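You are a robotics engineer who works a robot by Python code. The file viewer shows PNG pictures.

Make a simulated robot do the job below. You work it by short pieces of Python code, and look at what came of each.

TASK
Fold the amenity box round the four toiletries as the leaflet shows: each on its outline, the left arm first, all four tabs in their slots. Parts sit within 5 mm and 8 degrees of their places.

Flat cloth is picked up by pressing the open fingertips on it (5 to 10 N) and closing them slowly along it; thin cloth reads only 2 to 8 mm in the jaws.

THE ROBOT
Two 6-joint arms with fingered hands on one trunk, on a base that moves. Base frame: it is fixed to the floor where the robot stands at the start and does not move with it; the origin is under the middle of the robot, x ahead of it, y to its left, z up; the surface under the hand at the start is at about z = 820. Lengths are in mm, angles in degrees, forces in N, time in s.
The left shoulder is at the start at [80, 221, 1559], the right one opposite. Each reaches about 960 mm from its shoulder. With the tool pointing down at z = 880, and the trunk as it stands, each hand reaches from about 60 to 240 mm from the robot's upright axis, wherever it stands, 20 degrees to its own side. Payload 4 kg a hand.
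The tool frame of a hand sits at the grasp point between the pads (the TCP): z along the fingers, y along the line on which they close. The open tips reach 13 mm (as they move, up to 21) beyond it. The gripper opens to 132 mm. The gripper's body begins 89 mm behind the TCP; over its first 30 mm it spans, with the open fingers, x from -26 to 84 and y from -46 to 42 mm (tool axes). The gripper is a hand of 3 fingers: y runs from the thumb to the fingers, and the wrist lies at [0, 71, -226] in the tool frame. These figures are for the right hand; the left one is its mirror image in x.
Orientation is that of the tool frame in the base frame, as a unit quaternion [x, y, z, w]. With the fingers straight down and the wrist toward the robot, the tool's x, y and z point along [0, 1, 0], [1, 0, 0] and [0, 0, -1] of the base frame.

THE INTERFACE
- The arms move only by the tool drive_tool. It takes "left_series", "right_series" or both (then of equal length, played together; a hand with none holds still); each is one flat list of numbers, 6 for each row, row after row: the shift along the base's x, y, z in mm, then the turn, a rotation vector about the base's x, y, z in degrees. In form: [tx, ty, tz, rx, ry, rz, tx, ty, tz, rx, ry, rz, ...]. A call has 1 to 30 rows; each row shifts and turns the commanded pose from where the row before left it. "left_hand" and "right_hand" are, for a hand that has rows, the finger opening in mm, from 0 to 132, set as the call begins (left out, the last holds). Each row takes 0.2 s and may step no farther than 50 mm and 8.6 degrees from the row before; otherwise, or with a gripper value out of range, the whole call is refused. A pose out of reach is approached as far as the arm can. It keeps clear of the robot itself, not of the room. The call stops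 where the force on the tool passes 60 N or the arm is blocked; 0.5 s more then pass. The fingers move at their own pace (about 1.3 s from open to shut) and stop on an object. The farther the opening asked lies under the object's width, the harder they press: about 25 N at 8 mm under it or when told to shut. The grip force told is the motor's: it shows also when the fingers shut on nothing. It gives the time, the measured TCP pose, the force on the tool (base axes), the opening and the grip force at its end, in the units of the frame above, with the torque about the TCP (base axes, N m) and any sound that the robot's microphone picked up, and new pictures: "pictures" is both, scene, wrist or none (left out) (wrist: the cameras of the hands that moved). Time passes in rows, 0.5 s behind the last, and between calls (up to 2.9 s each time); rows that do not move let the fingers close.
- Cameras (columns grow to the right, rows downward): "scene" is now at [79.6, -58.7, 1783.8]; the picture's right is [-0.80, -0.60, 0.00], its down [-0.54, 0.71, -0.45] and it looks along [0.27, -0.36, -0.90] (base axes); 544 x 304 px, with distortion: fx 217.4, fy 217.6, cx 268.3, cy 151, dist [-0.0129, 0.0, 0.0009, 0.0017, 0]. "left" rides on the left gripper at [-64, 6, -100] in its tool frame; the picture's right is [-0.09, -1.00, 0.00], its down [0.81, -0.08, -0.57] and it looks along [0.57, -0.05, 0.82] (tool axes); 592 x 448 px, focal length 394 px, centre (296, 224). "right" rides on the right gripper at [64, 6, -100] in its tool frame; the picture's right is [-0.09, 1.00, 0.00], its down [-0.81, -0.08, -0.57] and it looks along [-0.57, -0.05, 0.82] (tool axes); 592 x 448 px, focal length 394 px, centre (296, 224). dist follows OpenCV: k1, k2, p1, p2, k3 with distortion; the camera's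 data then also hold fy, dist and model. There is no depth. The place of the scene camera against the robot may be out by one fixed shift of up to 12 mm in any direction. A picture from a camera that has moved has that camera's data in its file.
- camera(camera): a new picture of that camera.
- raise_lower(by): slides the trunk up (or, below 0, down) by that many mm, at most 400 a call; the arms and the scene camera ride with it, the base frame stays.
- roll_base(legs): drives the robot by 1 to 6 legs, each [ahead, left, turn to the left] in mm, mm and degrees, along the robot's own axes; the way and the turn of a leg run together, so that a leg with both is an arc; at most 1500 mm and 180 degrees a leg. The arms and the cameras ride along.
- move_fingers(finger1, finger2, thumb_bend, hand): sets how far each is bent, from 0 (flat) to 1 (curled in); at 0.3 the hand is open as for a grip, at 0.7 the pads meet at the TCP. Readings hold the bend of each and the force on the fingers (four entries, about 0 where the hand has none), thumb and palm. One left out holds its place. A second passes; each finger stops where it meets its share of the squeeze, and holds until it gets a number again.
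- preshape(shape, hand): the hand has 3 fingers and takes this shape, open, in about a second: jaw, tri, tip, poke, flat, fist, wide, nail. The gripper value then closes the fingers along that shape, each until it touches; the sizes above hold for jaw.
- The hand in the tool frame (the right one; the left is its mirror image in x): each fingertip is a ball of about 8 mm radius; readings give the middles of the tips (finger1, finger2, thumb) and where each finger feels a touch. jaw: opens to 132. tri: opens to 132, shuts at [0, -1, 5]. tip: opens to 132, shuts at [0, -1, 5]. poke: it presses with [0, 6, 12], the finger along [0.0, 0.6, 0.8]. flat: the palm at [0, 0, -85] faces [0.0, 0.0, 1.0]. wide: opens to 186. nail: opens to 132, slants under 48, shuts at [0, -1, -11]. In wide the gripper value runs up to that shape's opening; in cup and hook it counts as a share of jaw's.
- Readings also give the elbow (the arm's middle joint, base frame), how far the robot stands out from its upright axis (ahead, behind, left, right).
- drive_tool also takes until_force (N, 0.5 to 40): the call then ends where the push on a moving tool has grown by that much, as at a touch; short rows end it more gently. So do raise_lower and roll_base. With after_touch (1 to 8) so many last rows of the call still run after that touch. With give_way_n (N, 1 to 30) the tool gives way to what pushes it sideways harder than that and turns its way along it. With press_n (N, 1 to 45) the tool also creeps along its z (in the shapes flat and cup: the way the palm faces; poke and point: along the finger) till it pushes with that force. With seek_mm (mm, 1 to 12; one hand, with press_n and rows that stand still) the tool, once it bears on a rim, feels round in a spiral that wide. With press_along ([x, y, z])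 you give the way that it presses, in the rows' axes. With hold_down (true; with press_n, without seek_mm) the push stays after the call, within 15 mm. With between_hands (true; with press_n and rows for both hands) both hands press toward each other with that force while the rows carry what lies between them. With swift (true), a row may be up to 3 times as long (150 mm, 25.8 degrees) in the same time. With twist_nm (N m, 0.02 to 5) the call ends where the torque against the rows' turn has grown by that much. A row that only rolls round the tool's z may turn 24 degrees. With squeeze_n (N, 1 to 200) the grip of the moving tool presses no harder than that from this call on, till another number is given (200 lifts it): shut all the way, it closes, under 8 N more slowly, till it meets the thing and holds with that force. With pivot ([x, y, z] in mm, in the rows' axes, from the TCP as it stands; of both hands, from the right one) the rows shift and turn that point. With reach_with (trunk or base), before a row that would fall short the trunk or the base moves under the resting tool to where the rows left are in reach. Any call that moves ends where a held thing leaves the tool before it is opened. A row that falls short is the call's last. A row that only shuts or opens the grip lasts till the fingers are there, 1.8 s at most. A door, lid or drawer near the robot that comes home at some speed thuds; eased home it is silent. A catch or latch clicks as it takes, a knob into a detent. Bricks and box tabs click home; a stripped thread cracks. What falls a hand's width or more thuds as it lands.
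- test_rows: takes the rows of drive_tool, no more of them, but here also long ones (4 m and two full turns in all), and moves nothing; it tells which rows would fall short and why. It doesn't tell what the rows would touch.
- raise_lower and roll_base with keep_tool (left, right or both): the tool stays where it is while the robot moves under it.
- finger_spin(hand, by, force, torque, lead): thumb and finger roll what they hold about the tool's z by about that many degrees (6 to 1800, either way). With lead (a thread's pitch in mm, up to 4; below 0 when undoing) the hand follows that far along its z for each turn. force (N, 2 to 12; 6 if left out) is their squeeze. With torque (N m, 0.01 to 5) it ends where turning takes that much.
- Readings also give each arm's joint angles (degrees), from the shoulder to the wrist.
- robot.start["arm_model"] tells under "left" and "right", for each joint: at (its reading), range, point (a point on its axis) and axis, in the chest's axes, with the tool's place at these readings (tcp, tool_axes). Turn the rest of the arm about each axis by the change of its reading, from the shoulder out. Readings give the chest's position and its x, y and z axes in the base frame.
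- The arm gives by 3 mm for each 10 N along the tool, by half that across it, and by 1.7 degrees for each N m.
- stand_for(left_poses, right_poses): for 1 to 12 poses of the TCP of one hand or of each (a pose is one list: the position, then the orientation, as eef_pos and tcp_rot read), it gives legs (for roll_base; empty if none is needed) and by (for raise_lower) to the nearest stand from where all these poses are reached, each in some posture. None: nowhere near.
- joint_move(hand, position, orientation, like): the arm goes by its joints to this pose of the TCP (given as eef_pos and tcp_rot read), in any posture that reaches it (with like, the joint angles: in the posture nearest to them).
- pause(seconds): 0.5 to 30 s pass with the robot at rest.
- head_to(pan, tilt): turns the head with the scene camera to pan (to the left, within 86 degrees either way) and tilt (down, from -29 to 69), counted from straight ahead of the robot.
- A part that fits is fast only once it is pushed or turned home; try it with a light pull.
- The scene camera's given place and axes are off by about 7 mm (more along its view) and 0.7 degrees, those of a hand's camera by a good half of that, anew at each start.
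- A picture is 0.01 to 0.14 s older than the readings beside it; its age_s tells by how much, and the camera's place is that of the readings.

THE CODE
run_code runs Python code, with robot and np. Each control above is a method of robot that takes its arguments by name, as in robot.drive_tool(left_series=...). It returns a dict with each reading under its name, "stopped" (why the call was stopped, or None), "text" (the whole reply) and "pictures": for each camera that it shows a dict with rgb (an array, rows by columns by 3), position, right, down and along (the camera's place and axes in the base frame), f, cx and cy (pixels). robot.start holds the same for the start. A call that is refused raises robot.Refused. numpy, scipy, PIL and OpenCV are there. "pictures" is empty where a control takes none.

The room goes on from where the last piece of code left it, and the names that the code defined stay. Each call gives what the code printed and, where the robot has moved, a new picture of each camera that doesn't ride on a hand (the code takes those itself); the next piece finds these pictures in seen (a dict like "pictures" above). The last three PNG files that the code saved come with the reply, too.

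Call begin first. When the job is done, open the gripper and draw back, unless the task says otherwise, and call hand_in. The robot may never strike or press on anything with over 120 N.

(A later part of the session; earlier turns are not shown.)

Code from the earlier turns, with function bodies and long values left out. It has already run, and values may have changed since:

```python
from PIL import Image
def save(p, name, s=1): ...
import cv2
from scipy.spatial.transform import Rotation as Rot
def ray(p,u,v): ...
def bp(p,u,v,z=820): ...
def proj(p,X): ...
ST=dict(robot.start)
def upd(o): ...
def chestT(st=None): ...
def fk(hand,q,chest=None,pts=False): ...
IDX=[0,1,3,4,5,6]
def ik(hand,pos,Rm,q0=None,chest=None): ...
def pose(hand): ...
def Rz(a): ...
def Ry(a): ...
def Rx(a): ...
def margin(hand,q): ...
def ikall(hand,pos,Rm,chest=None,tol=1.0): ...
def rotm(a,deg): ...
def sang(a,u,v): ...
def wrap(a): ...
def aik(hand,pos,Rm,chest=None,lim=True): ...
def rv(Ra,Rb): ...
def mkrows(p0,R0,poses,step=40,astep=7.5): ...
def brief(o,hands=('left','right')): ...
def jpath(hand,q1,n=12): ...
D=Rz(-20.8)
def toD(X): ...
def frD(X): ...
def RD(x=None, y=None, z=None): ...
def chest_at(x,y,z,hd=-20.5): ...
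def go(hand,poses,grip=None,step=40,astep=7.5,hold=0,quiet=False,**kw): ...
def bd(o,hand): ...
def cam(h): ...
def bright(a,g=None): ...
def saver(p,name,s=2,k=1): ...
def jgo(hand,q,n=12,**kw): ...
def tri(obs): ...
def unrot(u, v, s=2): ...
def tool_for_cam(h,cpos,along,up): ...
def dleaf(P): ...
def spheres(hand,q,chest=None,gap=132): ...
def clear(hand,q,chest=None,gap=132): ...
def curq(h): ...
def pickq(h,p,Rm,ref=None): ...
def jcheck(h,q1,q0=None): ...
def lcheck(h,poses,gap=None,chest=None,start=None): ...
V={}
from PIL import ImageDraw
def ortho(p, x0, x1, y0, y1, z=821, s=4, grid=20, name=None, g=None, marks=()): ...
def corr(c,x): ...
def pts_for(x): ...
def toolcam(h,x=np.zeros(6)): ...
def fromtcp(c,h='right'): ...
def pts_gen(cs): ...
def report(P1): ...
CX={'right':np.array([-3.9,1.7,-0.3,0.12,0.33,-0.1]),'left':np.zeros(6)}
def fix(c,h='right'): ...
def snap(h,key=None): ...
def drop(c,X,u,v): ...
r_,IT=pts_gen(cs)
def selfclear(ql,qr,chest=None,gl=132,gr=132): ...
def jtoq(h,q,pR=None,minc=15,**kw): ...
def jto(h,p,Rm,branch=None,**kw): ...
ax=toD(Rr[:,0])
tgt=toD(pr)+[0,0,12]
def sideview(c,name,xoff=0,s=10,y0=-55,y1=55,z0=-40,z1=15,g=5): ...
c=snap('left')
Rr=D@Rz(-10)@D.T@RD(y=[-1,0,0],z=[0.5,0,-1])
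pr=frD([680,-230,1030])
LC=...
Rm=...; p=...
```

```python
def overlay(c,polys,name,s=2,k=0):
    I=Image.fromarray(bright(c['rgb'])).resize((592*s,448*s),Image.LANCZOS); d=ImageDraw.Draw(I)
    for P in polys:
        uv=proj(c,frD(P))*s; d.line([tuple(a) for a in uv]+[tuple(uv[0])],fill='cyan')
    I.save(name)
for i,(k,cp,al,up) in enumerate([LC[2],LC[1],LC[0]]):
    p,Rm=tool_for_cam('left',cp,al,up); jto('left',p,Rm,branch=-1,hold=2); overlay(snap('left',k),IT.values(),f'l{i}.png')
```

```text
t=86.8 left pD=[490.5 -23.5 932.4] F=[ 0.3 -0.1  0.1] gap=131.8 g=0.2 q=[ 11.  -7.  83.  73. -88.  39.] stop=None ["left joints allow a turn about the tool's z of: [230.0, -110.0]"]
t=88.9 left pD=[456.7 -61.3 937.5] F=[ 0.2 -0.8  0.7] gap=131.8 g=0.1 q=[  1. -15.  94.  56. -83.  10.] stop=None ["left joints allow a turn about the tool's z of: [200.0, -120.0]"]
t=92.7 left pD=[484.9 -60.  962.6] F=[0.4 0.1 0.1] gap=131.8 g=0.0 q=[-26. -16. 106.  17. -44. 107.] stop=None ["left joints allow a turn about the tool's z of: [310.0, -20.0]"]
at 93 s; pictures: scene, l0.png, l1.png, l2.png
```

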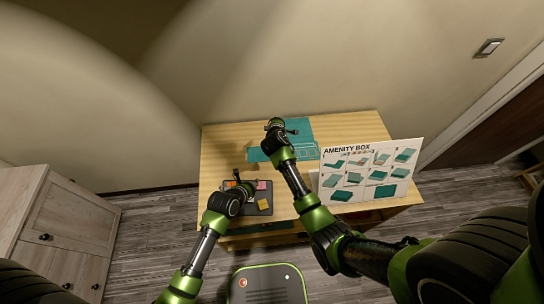

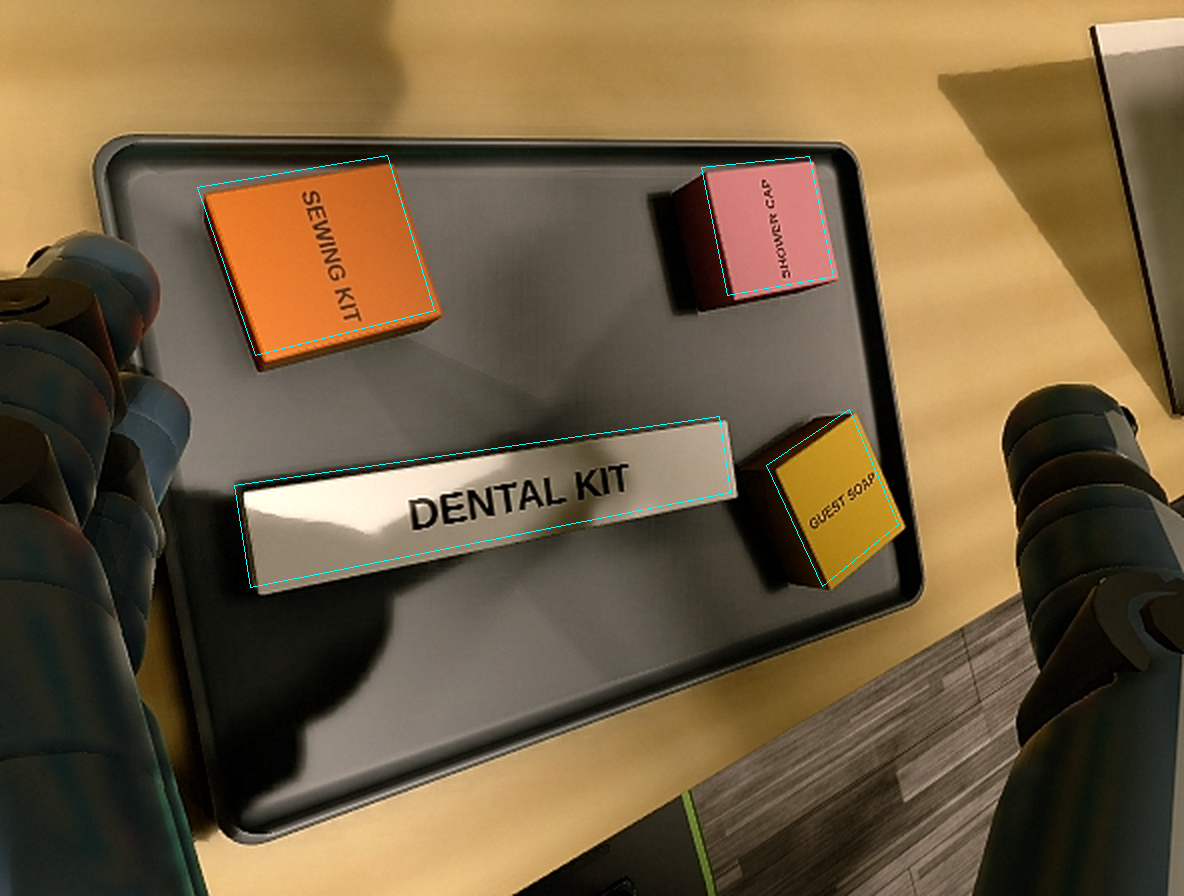

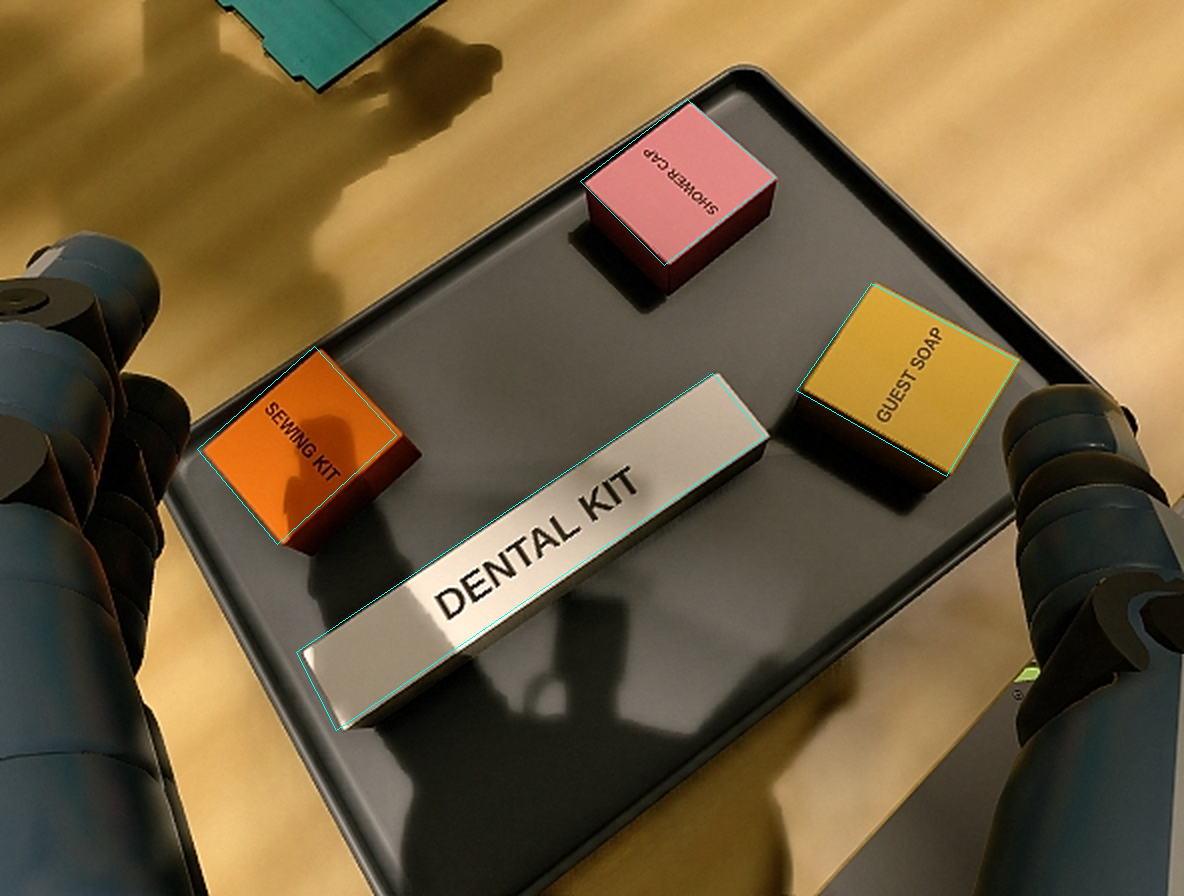

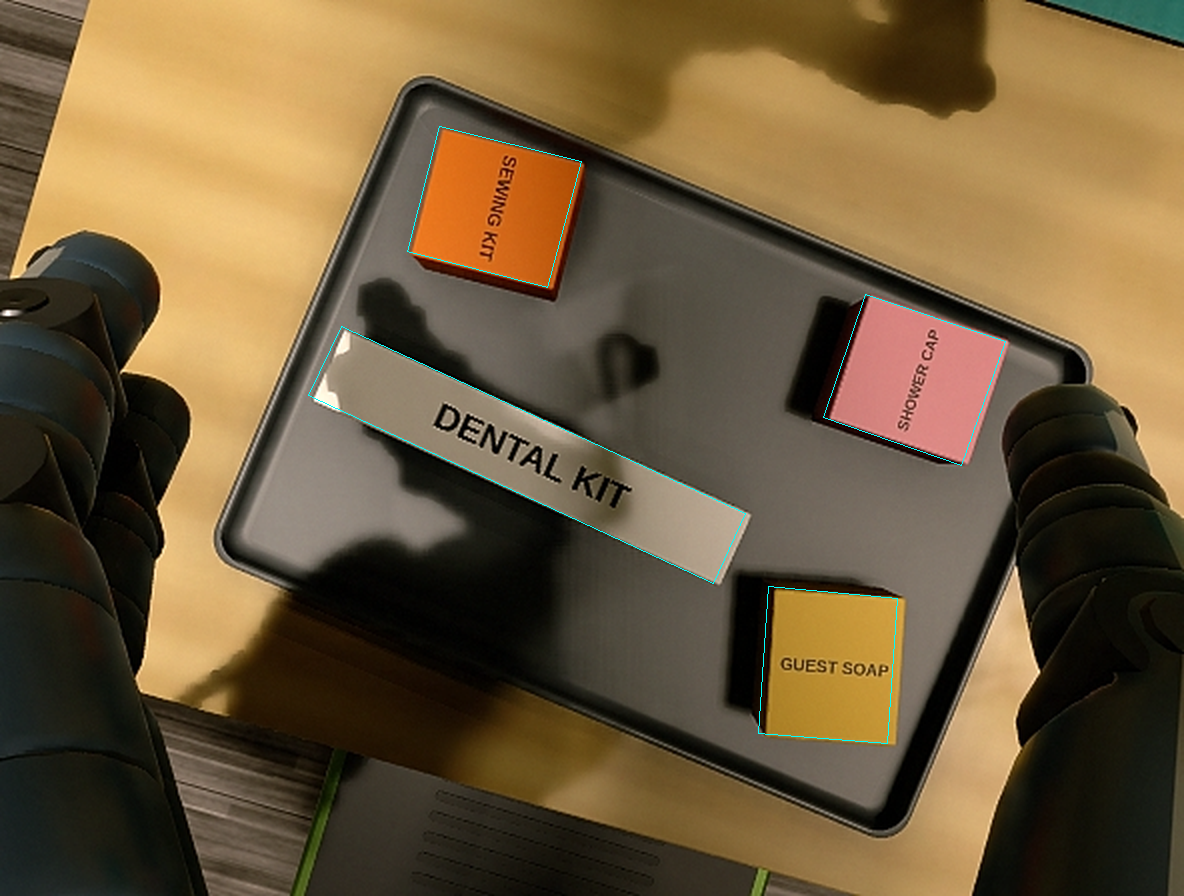

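```python
CX['left']=np.array([-1.4,-0.7,0,0,0,0.])
def Rv(ang,tilt=0,side=0):
    # vertical tool, y_tool at desk heading ang; tilt: z leans toward desk +x ; side: z leans toward desk +y
    return D@Ry(-tilt)@Rx(side)@RD(y=[np.cos(np.radians(ang)),np.sin(np.radians(ang)),0],z=[0,0,-1]).T.dot(D).T
c0,A0=chestT()
tests=[('right',(713,-270,835),270),('right',(713,-10,835),270),('right',(529,-149,836),268),('right',(438,-149,836),192),('right',(473,-43,836),172),('right',(690,-130,836),180),('right',(690,-80,836),180),
('left',(542,-11,836),92),('left',(690,-180,836),180),('left',(690,-130,836),180),('left',(438,-149,836),192),('left',(473,-43,836),172),('left',(713,100,836),180),('left',(713,20,836),180)]
for cz in (1460,1380):
    ch=(np.array([c0[0],c0[1],cz]),A0); print(cz)
    for h,P,a in tests:
        s=aik(h,frD(P),Rv(a),ch,lim=False); s=[q for q in s if q[5]<0]
        print('  ',h,P,a,[(np.round(q[IDX]).tolist(),round(margin(h,q)),round(clear(h,q,ch)[0])) for q in s])
```

```text
1460
   right (713, -270, 835) 270 []
   right (713, -10, 835) 270 []
   right (529, -149, 836) 268 [([-16.0, 11.0, 78.0, 39.0, -78.0, 104.0], 37, 95)]
   right (438, -149, 836) 192 [([-33.0, -8.0, 100.0, -17.0, -56.0, -154.0], 18, 134)]
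   right (473, -43, 836) 172 [([-45.0, 10.0, 81.0, -34.0, -68.0, -120.0], 47, 239)]
   right (690, -130, 836) 180 [([-22.0, 35.0, 42.0, -22.0, -41.0, -146.0], 26, 155)]
   right (690, -80, 836) 180 [([-27.0, 42.0, 29.0, -28.0, -38.0, -136.0], 27, 192)]
   left (542, -11, 836) 92 [([-5.0, 11.0, 79.0, 40.0, -86.0, 95.0], 29, 273)]
   left (690, -180, 836) 180 [([-28.0, 44.0, 25.0, -30.0, -36.0, -133.0], 23, 138)]
   left (690, -130, 836) 180 [([-23.0, 36.0, 40.0, -23.0, -41.0, -145.0], 27, 187)]
   left (438, -149, 836) 192 [([-43.0, -0.0, 93.0, -34.0, -70.0, -120.0], 45, 182)]
   left (473, -43, 836) 172 [([-22.0, -7.0, 99.0, -11.0, -54.0, -162.0], 10, 283)]
   left (713, 100, 836) 180 [([0.0, 30.0, 51.0, 1.0, -41.0, 179.0], -7, 418)]
   left (713, 20, 836) 180 [([-8.0, 31.0, 49.0, -8.0, -40.0, -168.0], 4, 339)]
1380
   right (713, -270, 835) 270 [([-0.0, 43.0, 41.0, 40.0, -85.0, 87.0], 30, -16)]
   right (713, -10, 835) 270 []
   right (529, -149, 836) 268 [([-16.0, 11.0, 92.0, 38.0, -89.0, 112.0], 26, 95)]
   right (438, -149, 836) 192 [([-33.0, -7.0, 113.0, -15.0, -69.0, -158.0], 14, 134)]
   right (473, -43, 836) 172 [([-45.0, 10.0, 94.0, -32.0, -79.0, -127.0], 36, 239)]
   right (690, -130, 836) 180 [([-22.0, 31.0, 62.0, -17.0, -57.0, -153.0], 19, 145)]
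   right (690, -80, 836) 180 [([-27.0, 36.0, 55.0, -21.0, -55.0, -147.0], 25, 178)]
   left (542, -11, 836) 92 [([-5.0, 11.0, 92.0, 40.0, -96.0, 104.0], 19, 273)]
   left (690, -180, 836) 180 [([-28.0, 36.0, 53.0, -21.0, -55.0, -146.0], 26, 138)]
   left (690, -130, 836) 180 [([-23.0, 32.0, 61.0, -18.0, -56.0, -152.0], 20, 187)]
   left (438, -149, 836) 192 [([-43.0, 0.0, 105.0, -32.0, -82.0, -127.0], 33, 182)]
   left (473, -43, 836) 172 [([-22.0, -6.0, 112.0, -10.0, -67.0, -165.0], 7, 283)]
   left (713, 100, 836) 180 [([0.0, 28.0, 68.0, 0.0, -56.0, 179.0], -7, 418)]
   left (713, 20, 836) 180 [([-8.0, 28.0, 67.0, -6.0, -56.0, -171.0], 1, 339)]
at 93 s; pictures: none, as the robot has not moved
```

```python
pl,Rl=frD([540,130,1000]),Rv(110,20)
jto('left',pl,Rl,branch=-1)
ch=(np.array([c0[0],c0[1],1400]),A0)
for h in('left','right'):
    s=[q for q in aik(h,*pose(h),ch) if q[5]<0]; print(h,s,clear(h,s[0],ch))
o=upd(robot.raise_lower(by=-160,keep_tool='both')); bd(o,'left'); bd(o,'right'); print(ST['chest position'])
```

```text
t=94.8 left pD=[537.2 131.5 997.2] F=[-0.2 -0.3  0. ] gap=131.8 g=0.1 q=[ 17.  -4. 103.  47. -81.  86.] stop=None ["left joints allow a turn about the tool's z of: [60.0, -70.0]"]
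left [array([ 16.7,   3.9,   0. , 122.3,  46.6, -99.3, 105.3])] [420.2 358.  184.4]
right [array([ -18.8,   15.5,    0. ,  106.1,  -30.2,  -61.4, -151.8])] [ 73.8 213.  187.9]
t=98.0 left pD=[536.8 132.6 998.2] F=[ 0.  -0.4  0.1] gap=131.8 g=0.0 q=[  17.    4.  123.   47. -100.  106.] stop=None 
t=98.0 right pD=[ 677.2 -230.  1028.6] F=[ 1.1 -0.2  0.1] gap=131.9 g=0.0 q=[ -19.   15.  107.  -30.  -62. -152.] stop=None 
[-29.4, -123.7, 1398.6]
at 98 s; pictures: scene
```

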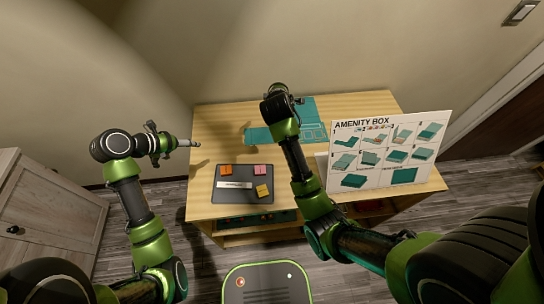

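```python
def lgo(h,P,Rm=None,chk=True,**kw):
    Rm=pose(h)[1] if Rm is None else Rm
    if chk:
        r=lcheck(h,[(frD(P),Rm)]); assert isinstance(r,dict) and r['margin']>0 and r['clear'][:2].min()>10 and r['dq']<30,r
    return go(h,[(frD(P),Rm)],**kw)
def rel(h,d,n=1,rot=(0,0,0),hold=0,quiet=False,grip=None,**kw):
    row=np.r_[frD(d),frD(rot)]/n; a={h+'_series':np.ravel([row]*n+[np.zeros(6)]*hold).tolist()}
    if grip is not None: a[h+'_hand']=grip
    o=upd(robot.drive_tool(**a,**kw))
    if not quiet: bd(o,h)
    return o
def tips(h):
    p,Rm=pose(h); return toD(p+np.array(ST[h+'_fingertips'])@Rm.T)
R180=Rv(180)
lgo('right',(620,-170,900),R180,grip=24)
lgo('right',(620,-170,848),R180,hold=2); print(tips('right'))
o=rel('right',(0,0,-24),24,until_force=2.5); print(tips('right'),ST['right_finger forces']); print(o['text'])
```

```text
t=99.4 right pD=[ 619.9 -170.4  898.2] F=[-0.2 -0.2  0. ] gap=44.8 g=0.6 q=[ -21.   18.   90.  -15.  -71. -159.] stop=None ["right joints allow a turn about the tool's z of: [90.0, -10.0]"]
t=100.7 right pD=[ 623.5 -167.6  848.5] F=[-0.1  0.2  0.1] gap=23.9 g=0.1 q=[ -21.   17.   83.  -15.  -62. -156.] stop=None ["right joints allow a turn about the tool's z of: [110.0, -10.0]"]
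[[ 602.9 -179.3  843.7]
 [ 604.1 -155.6  843.5]
 [ 644.2 -167.9  844.9]]
t=104.7 right pD=[ 620.  -169.4  834.3] F=[-0.1 -0.5  0. ] gap=24.7 g=0.0 q=[ -21.   16.   82.  -16.  -61. -156.] stop=stopped in row 17 (right hand): the force on the tool changed by as much as was asked; the commanded pose now lies on the row's line, as far along as the tool got ["right joints allow a turn about the tool's z of: [120.0, -10.0]", "stopped in row 17 (right hand): the force on the tool changed by as much as was asked; the commanded pose now lies on the row's line, as far along as the tool got"]
[[ 599.4 -181.   829.5]
 [ 600.6 -157.3  829.3]
 [ 640.7 -169.6  830.7]] [0.1, 0.1, 0.0, 0.0, 0.0, 0.1]
clock: 104.7
left_eef_pos: [550.2, -67.9, 997.5]
left_tcp_rot: [0.008, 0.985, -0.062, 0.163]
left_force: [0.1, -0.4, 0.7]
left_ft_torque: [-0.01, 0.01, 0.0]
left_finger_gap: 131.8
left_grasp_force: 0.0
left_shape: jaw
left_bend: [0.3, 0.3, 0.3]
left_finger forces: [0.0, 0.0, 0.0, 0.1, 0.1, 0.0]
left_fingertips: [[-12.1, 73.4, 5.2], [11.9, 74.4, 5.0], [0.7, -74.9, 3.7]]
left_joint angles: [16.9, 3.5, 0.0, 123.3, 46.6, -99.7, 105.5]
left_elbow: [182.2, 52.4, 1027.4]
right_eef_pos: [519.4, -378.5, 834.3]
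right_tcp_rot: [-0.569, 0.823, -0.001, 0.002]
right_force: [-0.3, -0.4, 0.0]
right_ft_torque: [0.0, 0.03, -0.01]
right_finger_gap: 24.7
right_grasp_force: 0.0
right_shape: jaw
right_bend: [0.63, 0.63, 0.62]
right_finger forces: [0.1, 0.1, 0.0, 0.0, 0.0, 0.1]
right_fingertips: [[11.6, 20.6, 4.7], [-12.1, 19.4, 5.0], [0.3, -20.7, 3.7]]
right_joint angles: [-21.3, 16.4, 0.0, 81.7, -15.5, -60.7, -155.6]
right_elbow: [105.0, -356.9, 1051.5]
right joints allow a turn about the tool's z of: [120.0, -10.0]
trunk travel left (down, up): [-652.0, 188.0]
robot x, y, heading: [-32.6, -120.8, -20.7]
stands out: [671.0, 290.0, 384.0, 313.0]
chest position: [-29.2, -123.6, 1398.5]
chest axes: [[0.9356, -0.3531, -0.0024], [0.3531, 0.9356, -0.0006], [0.0025, -0.0003, 1.0]]
head pan, tilt: [-5.0, 58.0]
stopped in row 17 (right hand): the force on the tool changed by as much as was asked; the commanded pose now lies on the row's line, as far along as the tool got
at 105 s; pictures: scene
```

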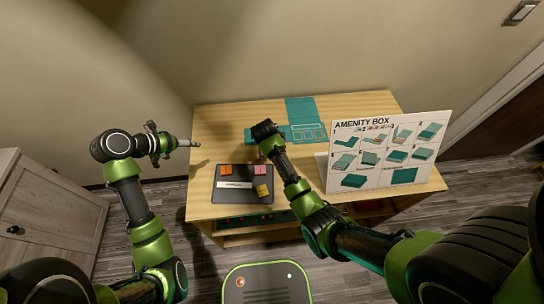

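```python
def meas(h): return np.array(ST[h+'_eef_pos'],float), Rot.from_quat(ST[h+'_tcp_rot']).as_matrix()
CMD={h:[*meas(h),1.0] for h in('left','right')}   # p,R,weight
def pose(h): return CMD[h][0].copy(),CMD[h][1].copy()
def reset(h): CMD[h]=[*meas(h),1.0]
LOG=[]
def drive(rows,**kw):
    # rows: dict hand -> list of 6-vectors (base frame)
    a={h+'_series':np.ravel(r).tolist() for h,r in rows.items()}
    o=upd(robot.drive_tool(**a,**kw))
    for h,r in rows.items():
        p,Rm,w=CMD[h]; path=[(p,Rm)]
        for x in r:
            p=p+x[:3]; Rm=Rot.from_rotvec(np.radians(x[3:])).as_matrix()@Rm; path.append((p,Rm))
        pm,Rme=meas(h); F=np.linalg.norm(ST[h+'_force']); moved=np.abs(r).max()>0
        if o['stopped'] or 'press_n' in kw or 'give_way_n' in kw:
            if 'until_force' in kw and o['stopped'] and 'changed by as much' in o['stopped'] and 'after_touch' not in kw:
                best=None
                for (a0,Ra),(a1,Rb) in zip(path[:-1],path[1:]):
                    e=a1-a0; t=np.clip((pm-a0)@e/max(e@e,1e-9),0,1); dd=np.linalg.norm(a0+t*e-pm)
                    if best is None or dd<best[0]: best=(dd,a0+t*e,Ra)
                CMD[h]=[best[1],best[2],min(w,2.)]
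            else: reset(h)
        else:
            e=pm-p; er=rv(Rm,Rme)
            if (np.linalg.norm(e)>7 or np.linalg.norm(er)>2) and F<3: print('!! tracking error',h,toD(e),er); reset(h)
            elif F<2 and moved:
                k=1/(w+1); CMD[h]=[p+k*e,Rot.from_rotvec(np.radians(er*k)).as_matrix()@Rm,min(w+1,6)]; LOG.append((h,toD(e)))
            else: CMD[h]=[p,Rm,w]
    return o
def bd(o,hand):
    p,Rm=pose(hand)
    ex=[l for l in o['text'].split('\n') if not l.startswith(('left','right','clock','trunk t','robot x','stands','chest','head pan','stopped'))]
    print(f"t={o['clock']} {hand} cmd={toD(p)} meas={toD(meas(hand)[0])} F={toD(ST[hand+'_force'])} gap={ST[hand+'_finger_gap']} g={ST[hand+'_grasp_force']} ff={ST[hand+'_finger forces']} q={np.round(np.array(ST[hand+'_joint angles'])[IDX])} stop={(o['stopped'] or '')[:75]}",ex if ex else '')
def go(hand,poses,grip=None,step=40,astep=7.5,hold=0,quiet=False,**kw):
    rows=mkrows(*pose(hand),poses,step,astep)+[np.zeros(6)]*hold
    for i in range(0,len(rows),30):
        a={hand+'_hand':grip} if grip is not None and i==0 else {}
        o=drive({hand:rows[i:i+30]},**a,**kw)
        if o['stopped']: break
    if not quiet: bd(o,hand)
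    return o
def rel(h,d,n=1,rot=(0,0,0),hold=0,quiet=False,grip=None,**kw):
    row=np.r_[frD(d),frD(rot)]/n
    if grip is not None: kw[h+'_hand']=grip
    o=drive({h:[row]*n+[np.zeros(6)]*hold},**kw)
    if not quiet: bd(o,h)
    return o
def fix(c,h='right'):
    c2=dict(c)
    if 'tcp' in c:
        t=fromtcp(c,h); c2['position']=(c['position']+t['position'])/2
    return corr(c2,CX[h])
for i in range(3): rel('right',(0,0,-0.7),hold=3)
rel('right',(0,0,25),2,hold=1)
lgo('right',(713,-180,850),R180,hold=1,grip=60)
```

```text
t=105.5 right cmd=[ 620.2 -169.2  834.3] meas=[ 620.4 -169.   835.1] F=[-0.6  0.5 -1.1] gap=24.7 g=0.1 ff=[0.0, 0.0, 0.0, 0.1, 0.0, 0.0] q=[ -21.   17.   82.  -16.  -61. -156.] stop= 
t=106.6 right cmd=[ 620.2 -169.2  833.6] meas=[ 623.  -170.5  834.8] F=[-0.9  0.5  2.1] gap=24.6 g=0.1 ff=[1.3, 0.0, 0.1, 0.1, 0.7, 0.1] q=[ -21.   17.   81.  -16.  -60. -156.] stop= 
t=108.1 right cmd=[ 620.2 -169.2  832.9] meas=[ 623.1 -170.2  835.3] F=[ 0.4 -0.9  2.8] gap=22.7 g=0.2 ff=[0.1, 0.0, 0.1, 0.0, 4.0, 0.0] q=[ -21.   17.   82.  -16.  -60. -156.] stop= 
t=109.5 right cmd=[ 620.3 -169.5  857.9] meas=[ 620.5 -170.   857.8] F=[0.  0.4 0.1] gap=26.1 g=0.0 ff=[0.1, 0.1, 0.0, 0.0, 0.0, 0.0] q=[ -21.   17.   85.  -15.  -64. -157.] stop= 
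t=110.7 right cmd=[ 712.5 -180.4  849.8] meas=[ 711.1 -181.7  849.3] F=[-0.1 -0.5 -0.6] gap=59.3 g=0.1 ff=[0.0, 0.0, 0.1, 0.0, 0.0, 0.0] q=[ -17.   31.   62.  -13.  -55. -159.] stop=
at 111 s; pictures: scene
```

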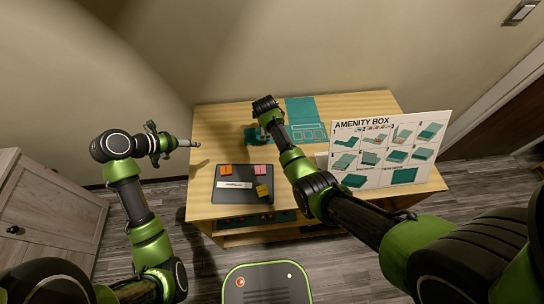

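```python
lgo('right',(713,-205,846),R180,hold=1)
c=snap('right','d0'); saver(c,'r0.png',1.5,0)
rel('right',(0,0,-14),14,until_force=2.0)
rel('right',(0,0,0),1,hold=3,press_n=3)
rel('right',(0,20,0),8,hold=1,press_n=3)
c=snap('right','d1'); saver(c,'r1.png',1.5,0)
```

```text
t=111.4 right cmd=[ 712.9 -204.9  846. ] meas=[ 712.6 -204.5  846. ] F=[-0.1  0.7 -0.5] gap=59.3 g=0.0 ff=[0.0, 0.0, 0.0, 0.0, 0.1, 0.0] q=[ -14.   30.   63.  -11.  -54. -162.] stop= 
t=114.4 right cmd=[ 712.9 -204.9  837.1] meas=[ 715.1 -203.8  837.1] F=[0.3 0.1 0.4] gap=59.9 g=0.0 ff=[0.3, 0.0, 0.1, 0.0, 0.0, 0.1] q=[ -15.   30.   61.  -12.  -53. -162.] stop=stopped in row 12 (right hand): the force on the tool changed by as much as 
t=115.3 right cmd=[ 715.2 -203.7  836.9] meas=[ 715.2 -203.7  836.9] F=[-0.6 -1.2  3.1] gap=60.4 g=0.1 ff=[2.4, 1.2, 0.0, 0.0, 0.0, 0.0] q=[ -15.   31.   60.  -12.  -53. -162.] stop= 
t=117.6 right cmd=[ 713.2 -183.2  837.4] meas=[ 713.2 -183.2  837.4] F=[-0.8 -1.3  1.5] gap=60.5 g=0.1 ff=[0.2, 2.4, 0.1, 0.0, 0.0, 0.1] q=[ -16.   32.   59.  -13.  -52. -159.] stop=
at 118 s; pictures: scene, r0.png, r1.png
```

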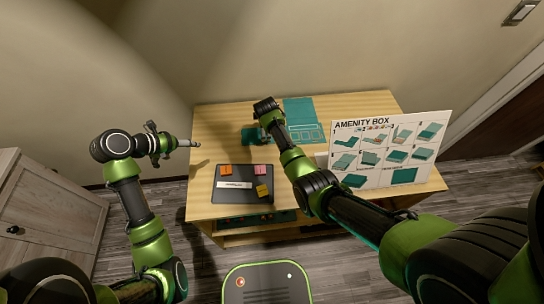

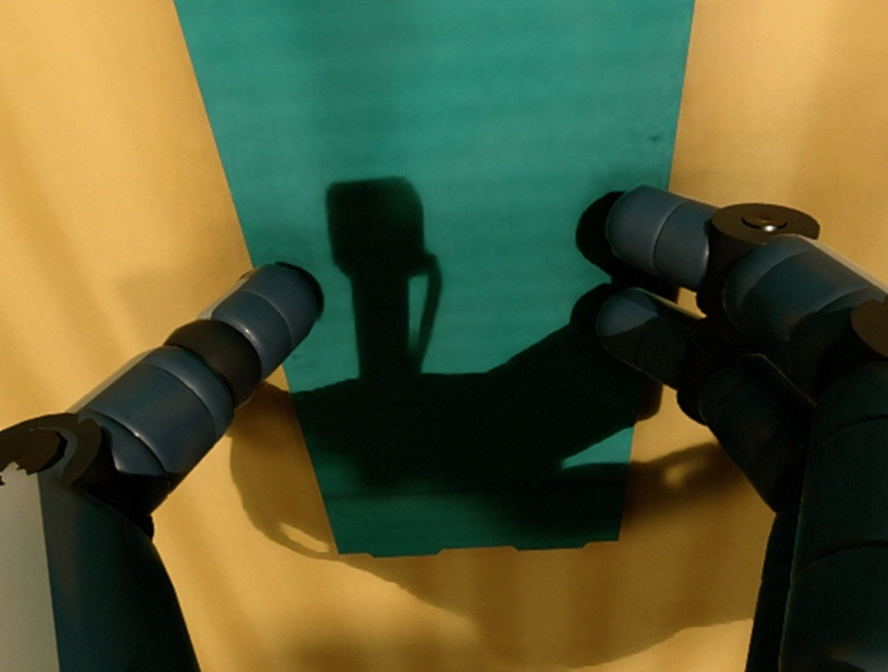

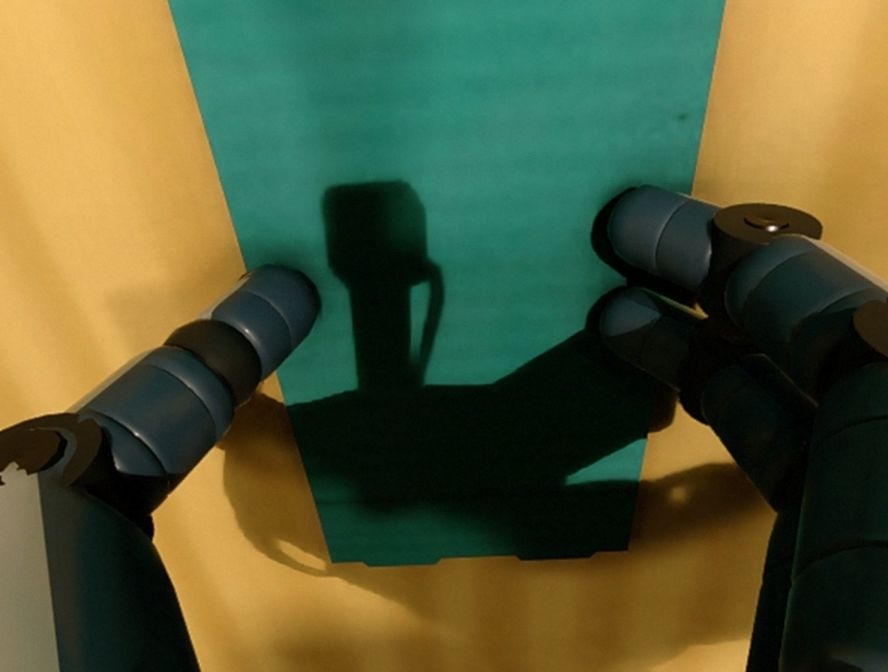

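```python
rel('right',(0,0,0),1,rot=(0,0.8,0),hold=4,press_n=6)
rel('right',(-25,110,0),22,hold=1,press_n=6)
c=snap('right','d2'); saver(c,'r1.png',1.5,0)
rel('right',(0,0,25),3,hold=1)
save(seen['scene'] if 0 else robot.camera(camera='scene')['pictures']['scene'],'s.png',2.5)
```

```text
t=119.2 right cmd=[ 714.4 -184.2  837.1] meas=[ 714.4 -184.2  837.1] F=[-1.3 -1.7  5.6] gap=59.2 g=0.0 ff=[1.0, 0.3, 0.0, 0.0, 4.6, 0.0] q=[ -16.   32.   58.  -13.  -52. -159.] stop= 
t=124.1 right cmd=[690.5 -73.4 836.7] meas=[690.5 -73.4 836.7] F=[ 1.1 -2.   5.7] gap=60.4 g=0.0 ff=[0.7, 0.1, 0.0, 0.0, 4.9, 0.0] q=[ -27.   36.   51.  -22.  -53. -145.] stop= 
t=125.9 right cmd=[689.8 -73.8 860.6] meas=[689.1 -74.2 859.5] F=[-0.2 -0.4  0. ] gap=59.8 g=0.1 ff=[0.1, 0.0, 0.0, 0.0, 0.0, 0.1] q=[ -27.   36.   56.  -20.  -57. -147.] stop=
at 126 s; pictures: scene, r1.png, s.png
```

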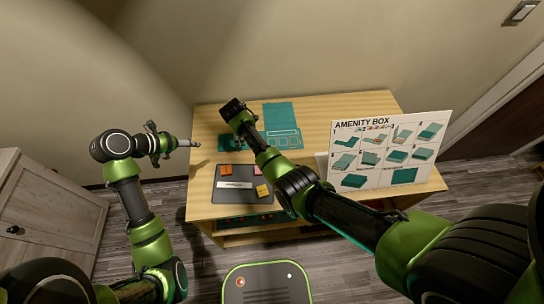

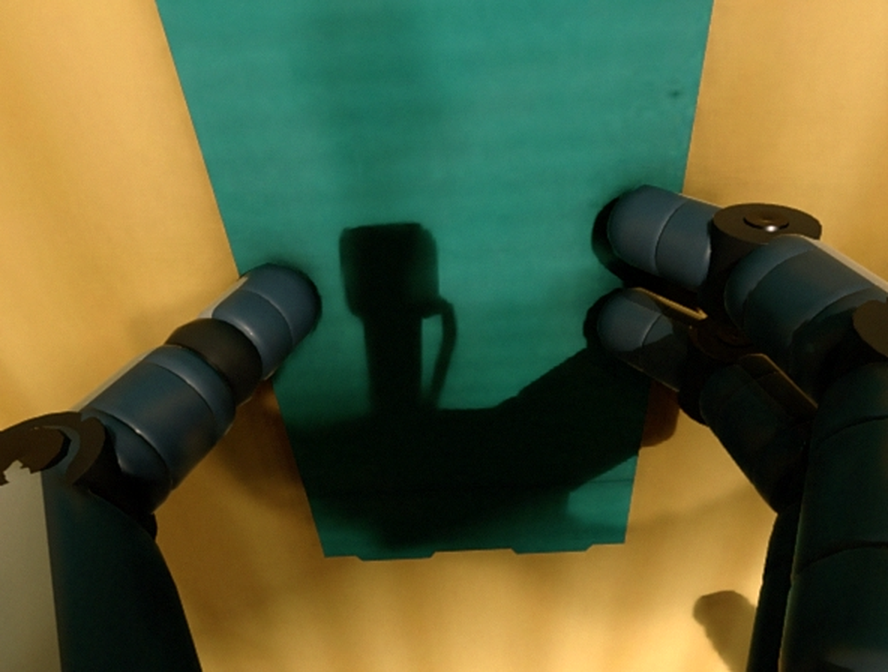

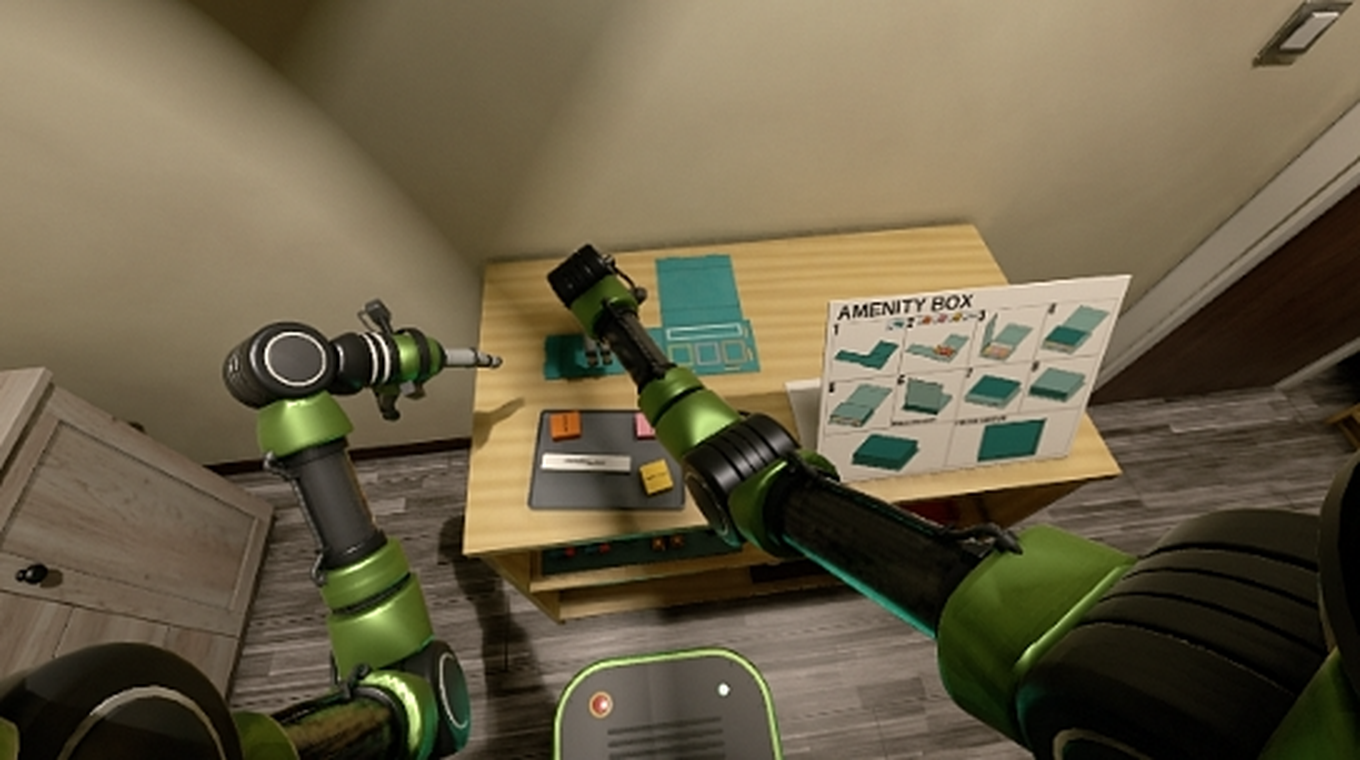

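```python
lgo('right',(684,-205,856),Rv(180,-0.3),hold=1)
lgo('right',(684,-205,842),hold=1)
rel('right',(0,0,-10),10,until_force=2.0)
rel('right',(0,0,0),1,hold=4,press_n=6)
rel('right',(-5,110,0),22,hold=1,press_n=6)
rel('right',(0,0,25),3,hold=1)
p,Rm=tool_for_cam('right',(660,-150,1060),(0.15,0,-1),(1,-0.2,0)); print(aik('right',p,Rm))
```

```text
t=127.5 right cmd=[ 682.9 -205.3  856.3] meas=[ 680.7 -205.8  856.9] F=[ 0.8 -0.7  0.3] gap=60.0 g=0.0 ff=[0.0, 0.1, 0.0, 0.1, 0.0, 0.0] q=[ -15.   25.   73.  -11.  -60. -162.] stop= 
t=128.2 right cmd=[ 683.4 -205.   841.9] meas=[ 681.8 -205.2  841.5] F=[0.7 0.6 0.2] gap=60.0 g=0.0 ff=[0.1, 0.0, 0.0, 0.1, 0.0, 0.0] q=[ -15.   25.   71.  -12.  -57. -161.] stop= 
t=130.0 right cmd=[ 683.4 -205.   837.3] meas=[ 682.5 -205.4  837.3] F=[-0.1  0.6  0.5] gap=60.0 g=0.0 ff=[0.0, 0.1, 0.0, 0.0, 0.3, 0.0] q=[ -15.   25.   70.  -12.  -56. -161.] stop=stopped in row 6 (right hand): the force on the tool changed by as much as  
t=131.2 right cmd=[ 683.4 -205.4  837.6] meas=[ 683.4 -205.4  837.6] F=[-1.2 -2.2  6.8] gap=59.4 g=0.1 ff=[0.3, 0.0, 0.1, 0.1, 5.6, 0.0] q=[ -15.   25.   69.  -12.  -56. -161.] stop= 
t=136.2 right cmd=[679.  -95.8 837.5] meas=[679.  -95.8 837.5] F=[-0.5 -1.9  5.9] gap=60.0 g=0.1 ff=[1.2, 0.8, 0.0, 0.0, 3.7, 0.0] q=[ -26.   32.   58.  -20.  -55. -147.] stop= 
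t=137.3 right cmd=[678.4 -94.3 860.7] meas=[677.8 -92.8 858.9] F=[ 0.6 -0.7  0.2] gap=60.0 g=0.0 ff=[0.0, 0.0, 0.0, 0.1, 0.1, 0.1] q=[ -26.   32.   63.  -19.  -59. -149.] stop= 
[array([ -19.5,   12. ,    0. ,   95.6, -157.8,   57.2,  -83.3]), array([-19.5,  12. ,   0. ,  95.6,  22.2, -57.1,  96.7])]
at 137 s; pictures: scene
```

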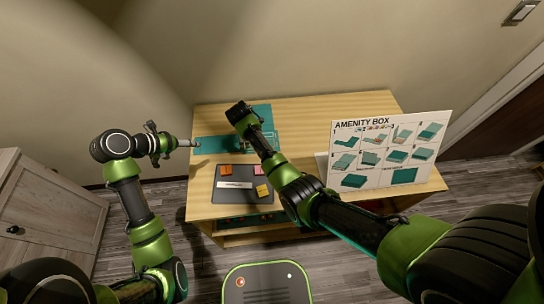

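```python
rel('right',(0,0,70),2,grip=132)
p,Rm=tool_for_cam('right',(672,-215,1040),(0,0.3,-1),(0,-1,0)); print(aik('right',p,Rm),toD(p),lcheck('right',[(p,Rm)]))
go('right',[(p,Rm)],hold=3); c=snap('right','b1'); saver(c,'r.png',1.5,0)
ortho(c,600,760,-250,-40,z=824,s=5,grid=10,name='o.png')
```

```text
t=138.4 right cmd=[677.7 -93.7 930.4] meas=[676.2 -92.4 929.7] F=[ 0.5  0.3 -0.3] gap=131.7 g=0.1 ff=[0.0, 0.1, 0.1, 0.1, 0.0, 0.0] q=[ -26.   32.   74.  -18.  -70. -152.] stop= 
[array([-23.9,  29.6,   0. ,  74.9, 153.2,  72. ,  13. ]), array([ -23.9,   29.6,    0. ,   74.9,  -26.8,  -72. , -167. ])] [ 673.5 -183.6  925.4] {'clear': array([162.1, 180.7, 124.1]), 'margin': np.float64(5.0), 'dq': np.float64(2.3), 'qend': array([ -24.,   30.,   75.,  -27.,  -72., -167.])}
t=139.6 right cmd=[ 673.4 -183.7  925. ] meas=[ 673.3 -183.8  923.9] F=[ 0.4 -0.5  0.1] gap=132.1 g=0.1 ff=[0.0, 0.1, 0.0, 0.0, 0.1, 0.0] q=[ -24.   29.   76.  -27.  -72. -167.] stop=
at 140 s; pictures: scene, r.png, o.png
```

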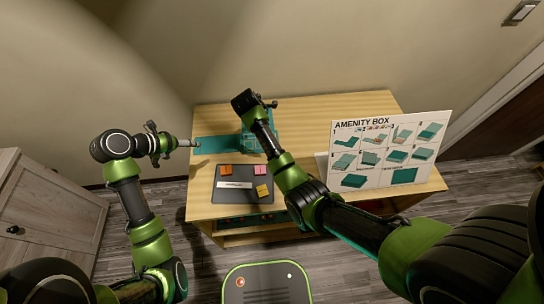

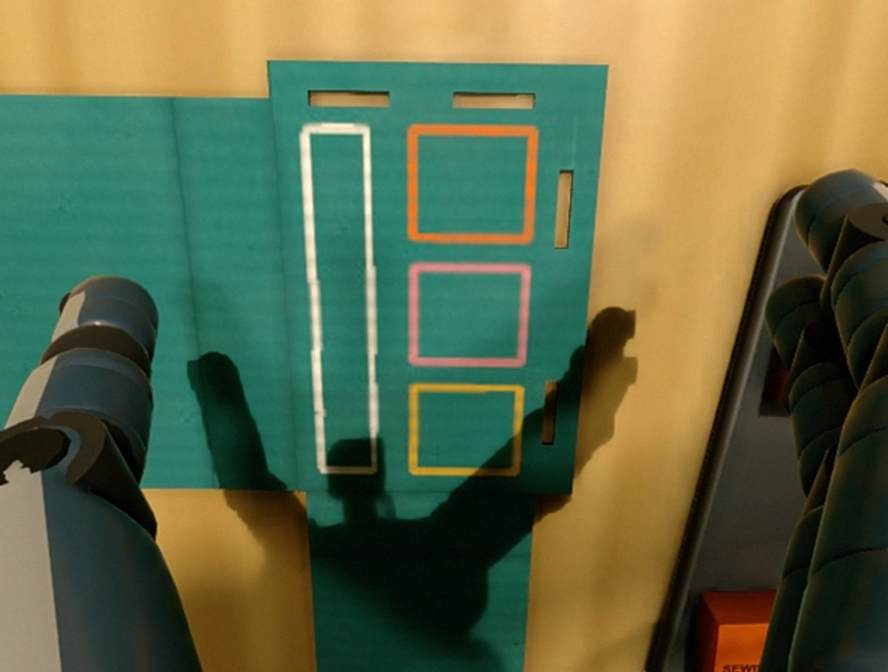

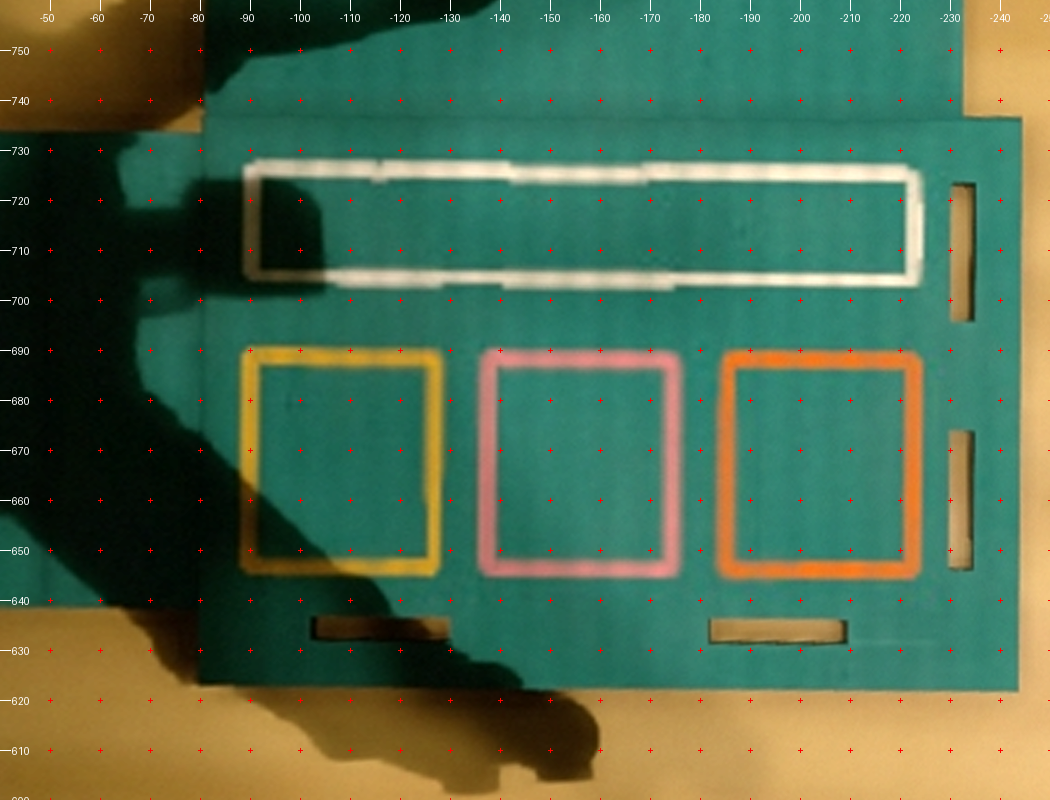

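```python
BO=np.array([623.3,-79.8]); BA=-0.45
def B(u,v,z=824.3):
    return np.r_[BO+Rz(BA)[:2,:2]@np.array([u,v]),z]
OUT=dict(yellow=(44.7,-28.1),pink=(44.6,-76.0),orange=(44.8,-123.9),white=(92.3,-76.0))
for n,uv in OUT.items(): print(n,B(*uv))
a=ortho(fix(V['t']),370,600,-210,70,z=830,s=3,name='o1.png',marks=list(IT.values()))
a=ortho(fix(V['l3'],'left'),370,600,-210,70,z=830,s=3,name='o2.png',marks=list(IT.values()))
```

```text
yellow [ 667.8 -108.3  824.3]
pink [ 667.3 -156.1  824.3]
orange [ 667.1 -204.   824.3]
white [ 715.  -156.5  824.3]
at 140 s; pictures: o1.png, o2.png
```

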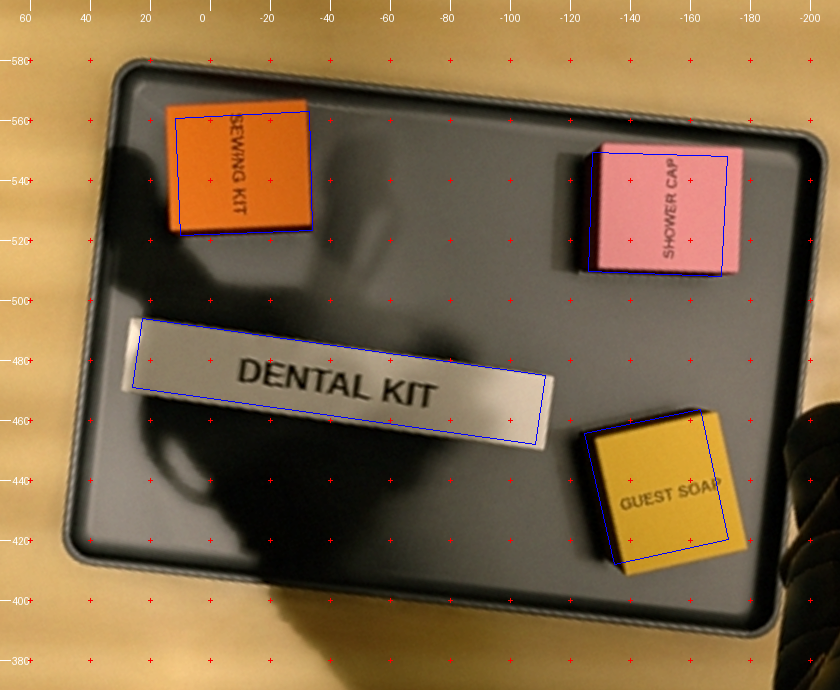

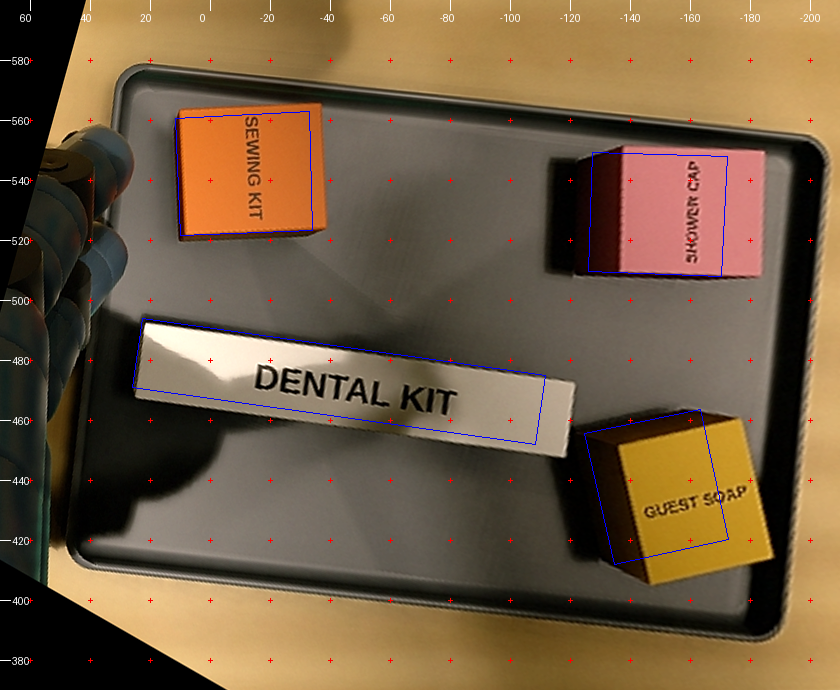

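```python
qRpark=np.array([-8,38,0,108,0,-90,100.])
print(toD(fk('right',qRpark)[0]),clear('right',qRpark),jcheck('right',qRpark))
rel('right',(0,0,90),3)
jtoq('right',qRpark)
ITC={n:(P.mean(0), (np.degrees(np.arctan2(*(P[1]-P[0]+P[2]-P[3])[1::-1]))+90+np.degrees(np.arctan2(*(P[0]-P[3]+P[1]-P[2])[1::-1])))/2) for n,P in IT.items()}
print(ITC)
cY,aY=ITC['yellow']; RY=Rv(90+aY)
print(aik('left',frD([*cY[:2],840]),RY),aik('left',frD([*cY[:2],930]),RY),aik('left',frD([668,-108,900]),Rv(89.5)),aik('left',frD([668,-108,840]),Rv(89.5)))
```

```text
[ 753.7 -341.9 1256. ] [145.5 175.9 240.3] [145.5 141.8 125.2]
t=141.3 right cmd=[ 673.4 -183.9 1015. ] meas=[ 673.3 -184.7 1014.9] F=[-0.5 -0.2 -1.1] gap=132.1 g=0.1 ff=[0.0, 0.1, 0.1, 0.1, 0.1, 0.0] q=[ -24.   33.   85.  -26.  -84. -172.] stop= 
t=152.0 right cmd=[ 754.3 -341.7 1255.8] meas=[ 754.7 -342.3 1254.6] F=[-0.1 -0.9  0.1] gap=132.1 g=0.0 ff=[0.1, 0.0, 0.0, 0.1, 0.0, 0.0] q=[ -8.  38. 109.   0. -91. 100.] stop= 
{'orange': (array([542. , -11.5, 842.2]), np.float64(2.21529454785503)), 'pink': (array([ 528.6, -149.1,  842.3]), np.float64(-2.164270355056847)), 'yellow': (array([ 437.8, -148.9,  842.4]), np.float64(12.426119940896122)), 'white': (array([472.9, -43. , 842.5]), np.float64(-7.972039728881266))}
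[array([ -27.9,   -0.8,    0. ,  103.9, -149.7,   76.8,  -49.9]), array([-27.9,  -0.8,   0. , 103.9,  30.3, -76.8, 130.1])] [array([ -27.9,    2.6,    0. ,  115.6, -150.6,   89.9,  -42.3]), array([-27.9,   2.6,   0. , 115.6,  29.4, -89.9, 137.7])] [array([ -13. ,   35.4,    0. ,   62.4, -141.1,   88.2,  -75.5]), array([-13. ,  35.4,   0. ,  62.4,  38.9, -88.2, 104.5])] [array([ -13. ,   36.3,    0. ,   50.8, -140.4,   79.9,  -82.3]), array([-13. ,  36.3,   0. ,  50.8,  39.6, -79.9,  97.7])]
at 152 s; pictures: scene
```

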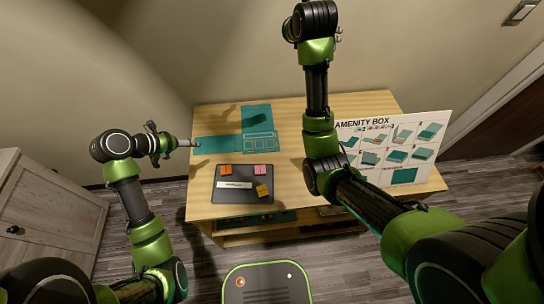

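```python
def rect(c,ang,lx,ly):
    R2=Rz(ang)[:2,:2]; return np.array([np.r_[np.array(c[:2])+R2@[a*lx/2,b*ly/2],c[2]] for a,b in((1,1),(1,-1),(-1,-1),(-1,1))])
def circ(c,r=8): return np.array([[c[0]+r*np.cos(t),c[1]+r*np.sin(t),c[2]] for t in np.linspace(0,6.28,20)])
lgo('left',(*cY[:2],930),RY,grip=56)
lgo('left',(*cY[:2],872),RY,hold=3)
c=snap('left'); saver(c,'l.png',1.5,0)
ortho(c,390,490,-210,-90,z=842.4,s=7,grid=10,name='o.png',marks=[rect(cY,aY,44.5,39.5)]+[circ(t) for t in tips('left')])
```

```text
t=154.2 left cmd=[ 436.8 -150.1  930.5] meas=[ 435.9 -151.2  931. ] F=[-0.4  1.3 -0.6] gap=55.8 g=0.1 ff=[0.0, 0.0, 0.0, 0.0, 0.0, 0.1] q=[-29.   2. 117.  29. -90. 138.] stop= 
t=155.2 left cmd=[ 437.6 -149.2  872. ] meas=[ 437.2 -149.8  872.1] F=[-0.5  0.5 -0.7] gap=55.8 g=0.0 ff=[0.0, 0.0, 0.0, 0.1, 0.0, 0.0] q=[-28.  -1. 110.  30. -82. 133.] stop=
at 155 s; pictures: scene, l.png, o.png
```

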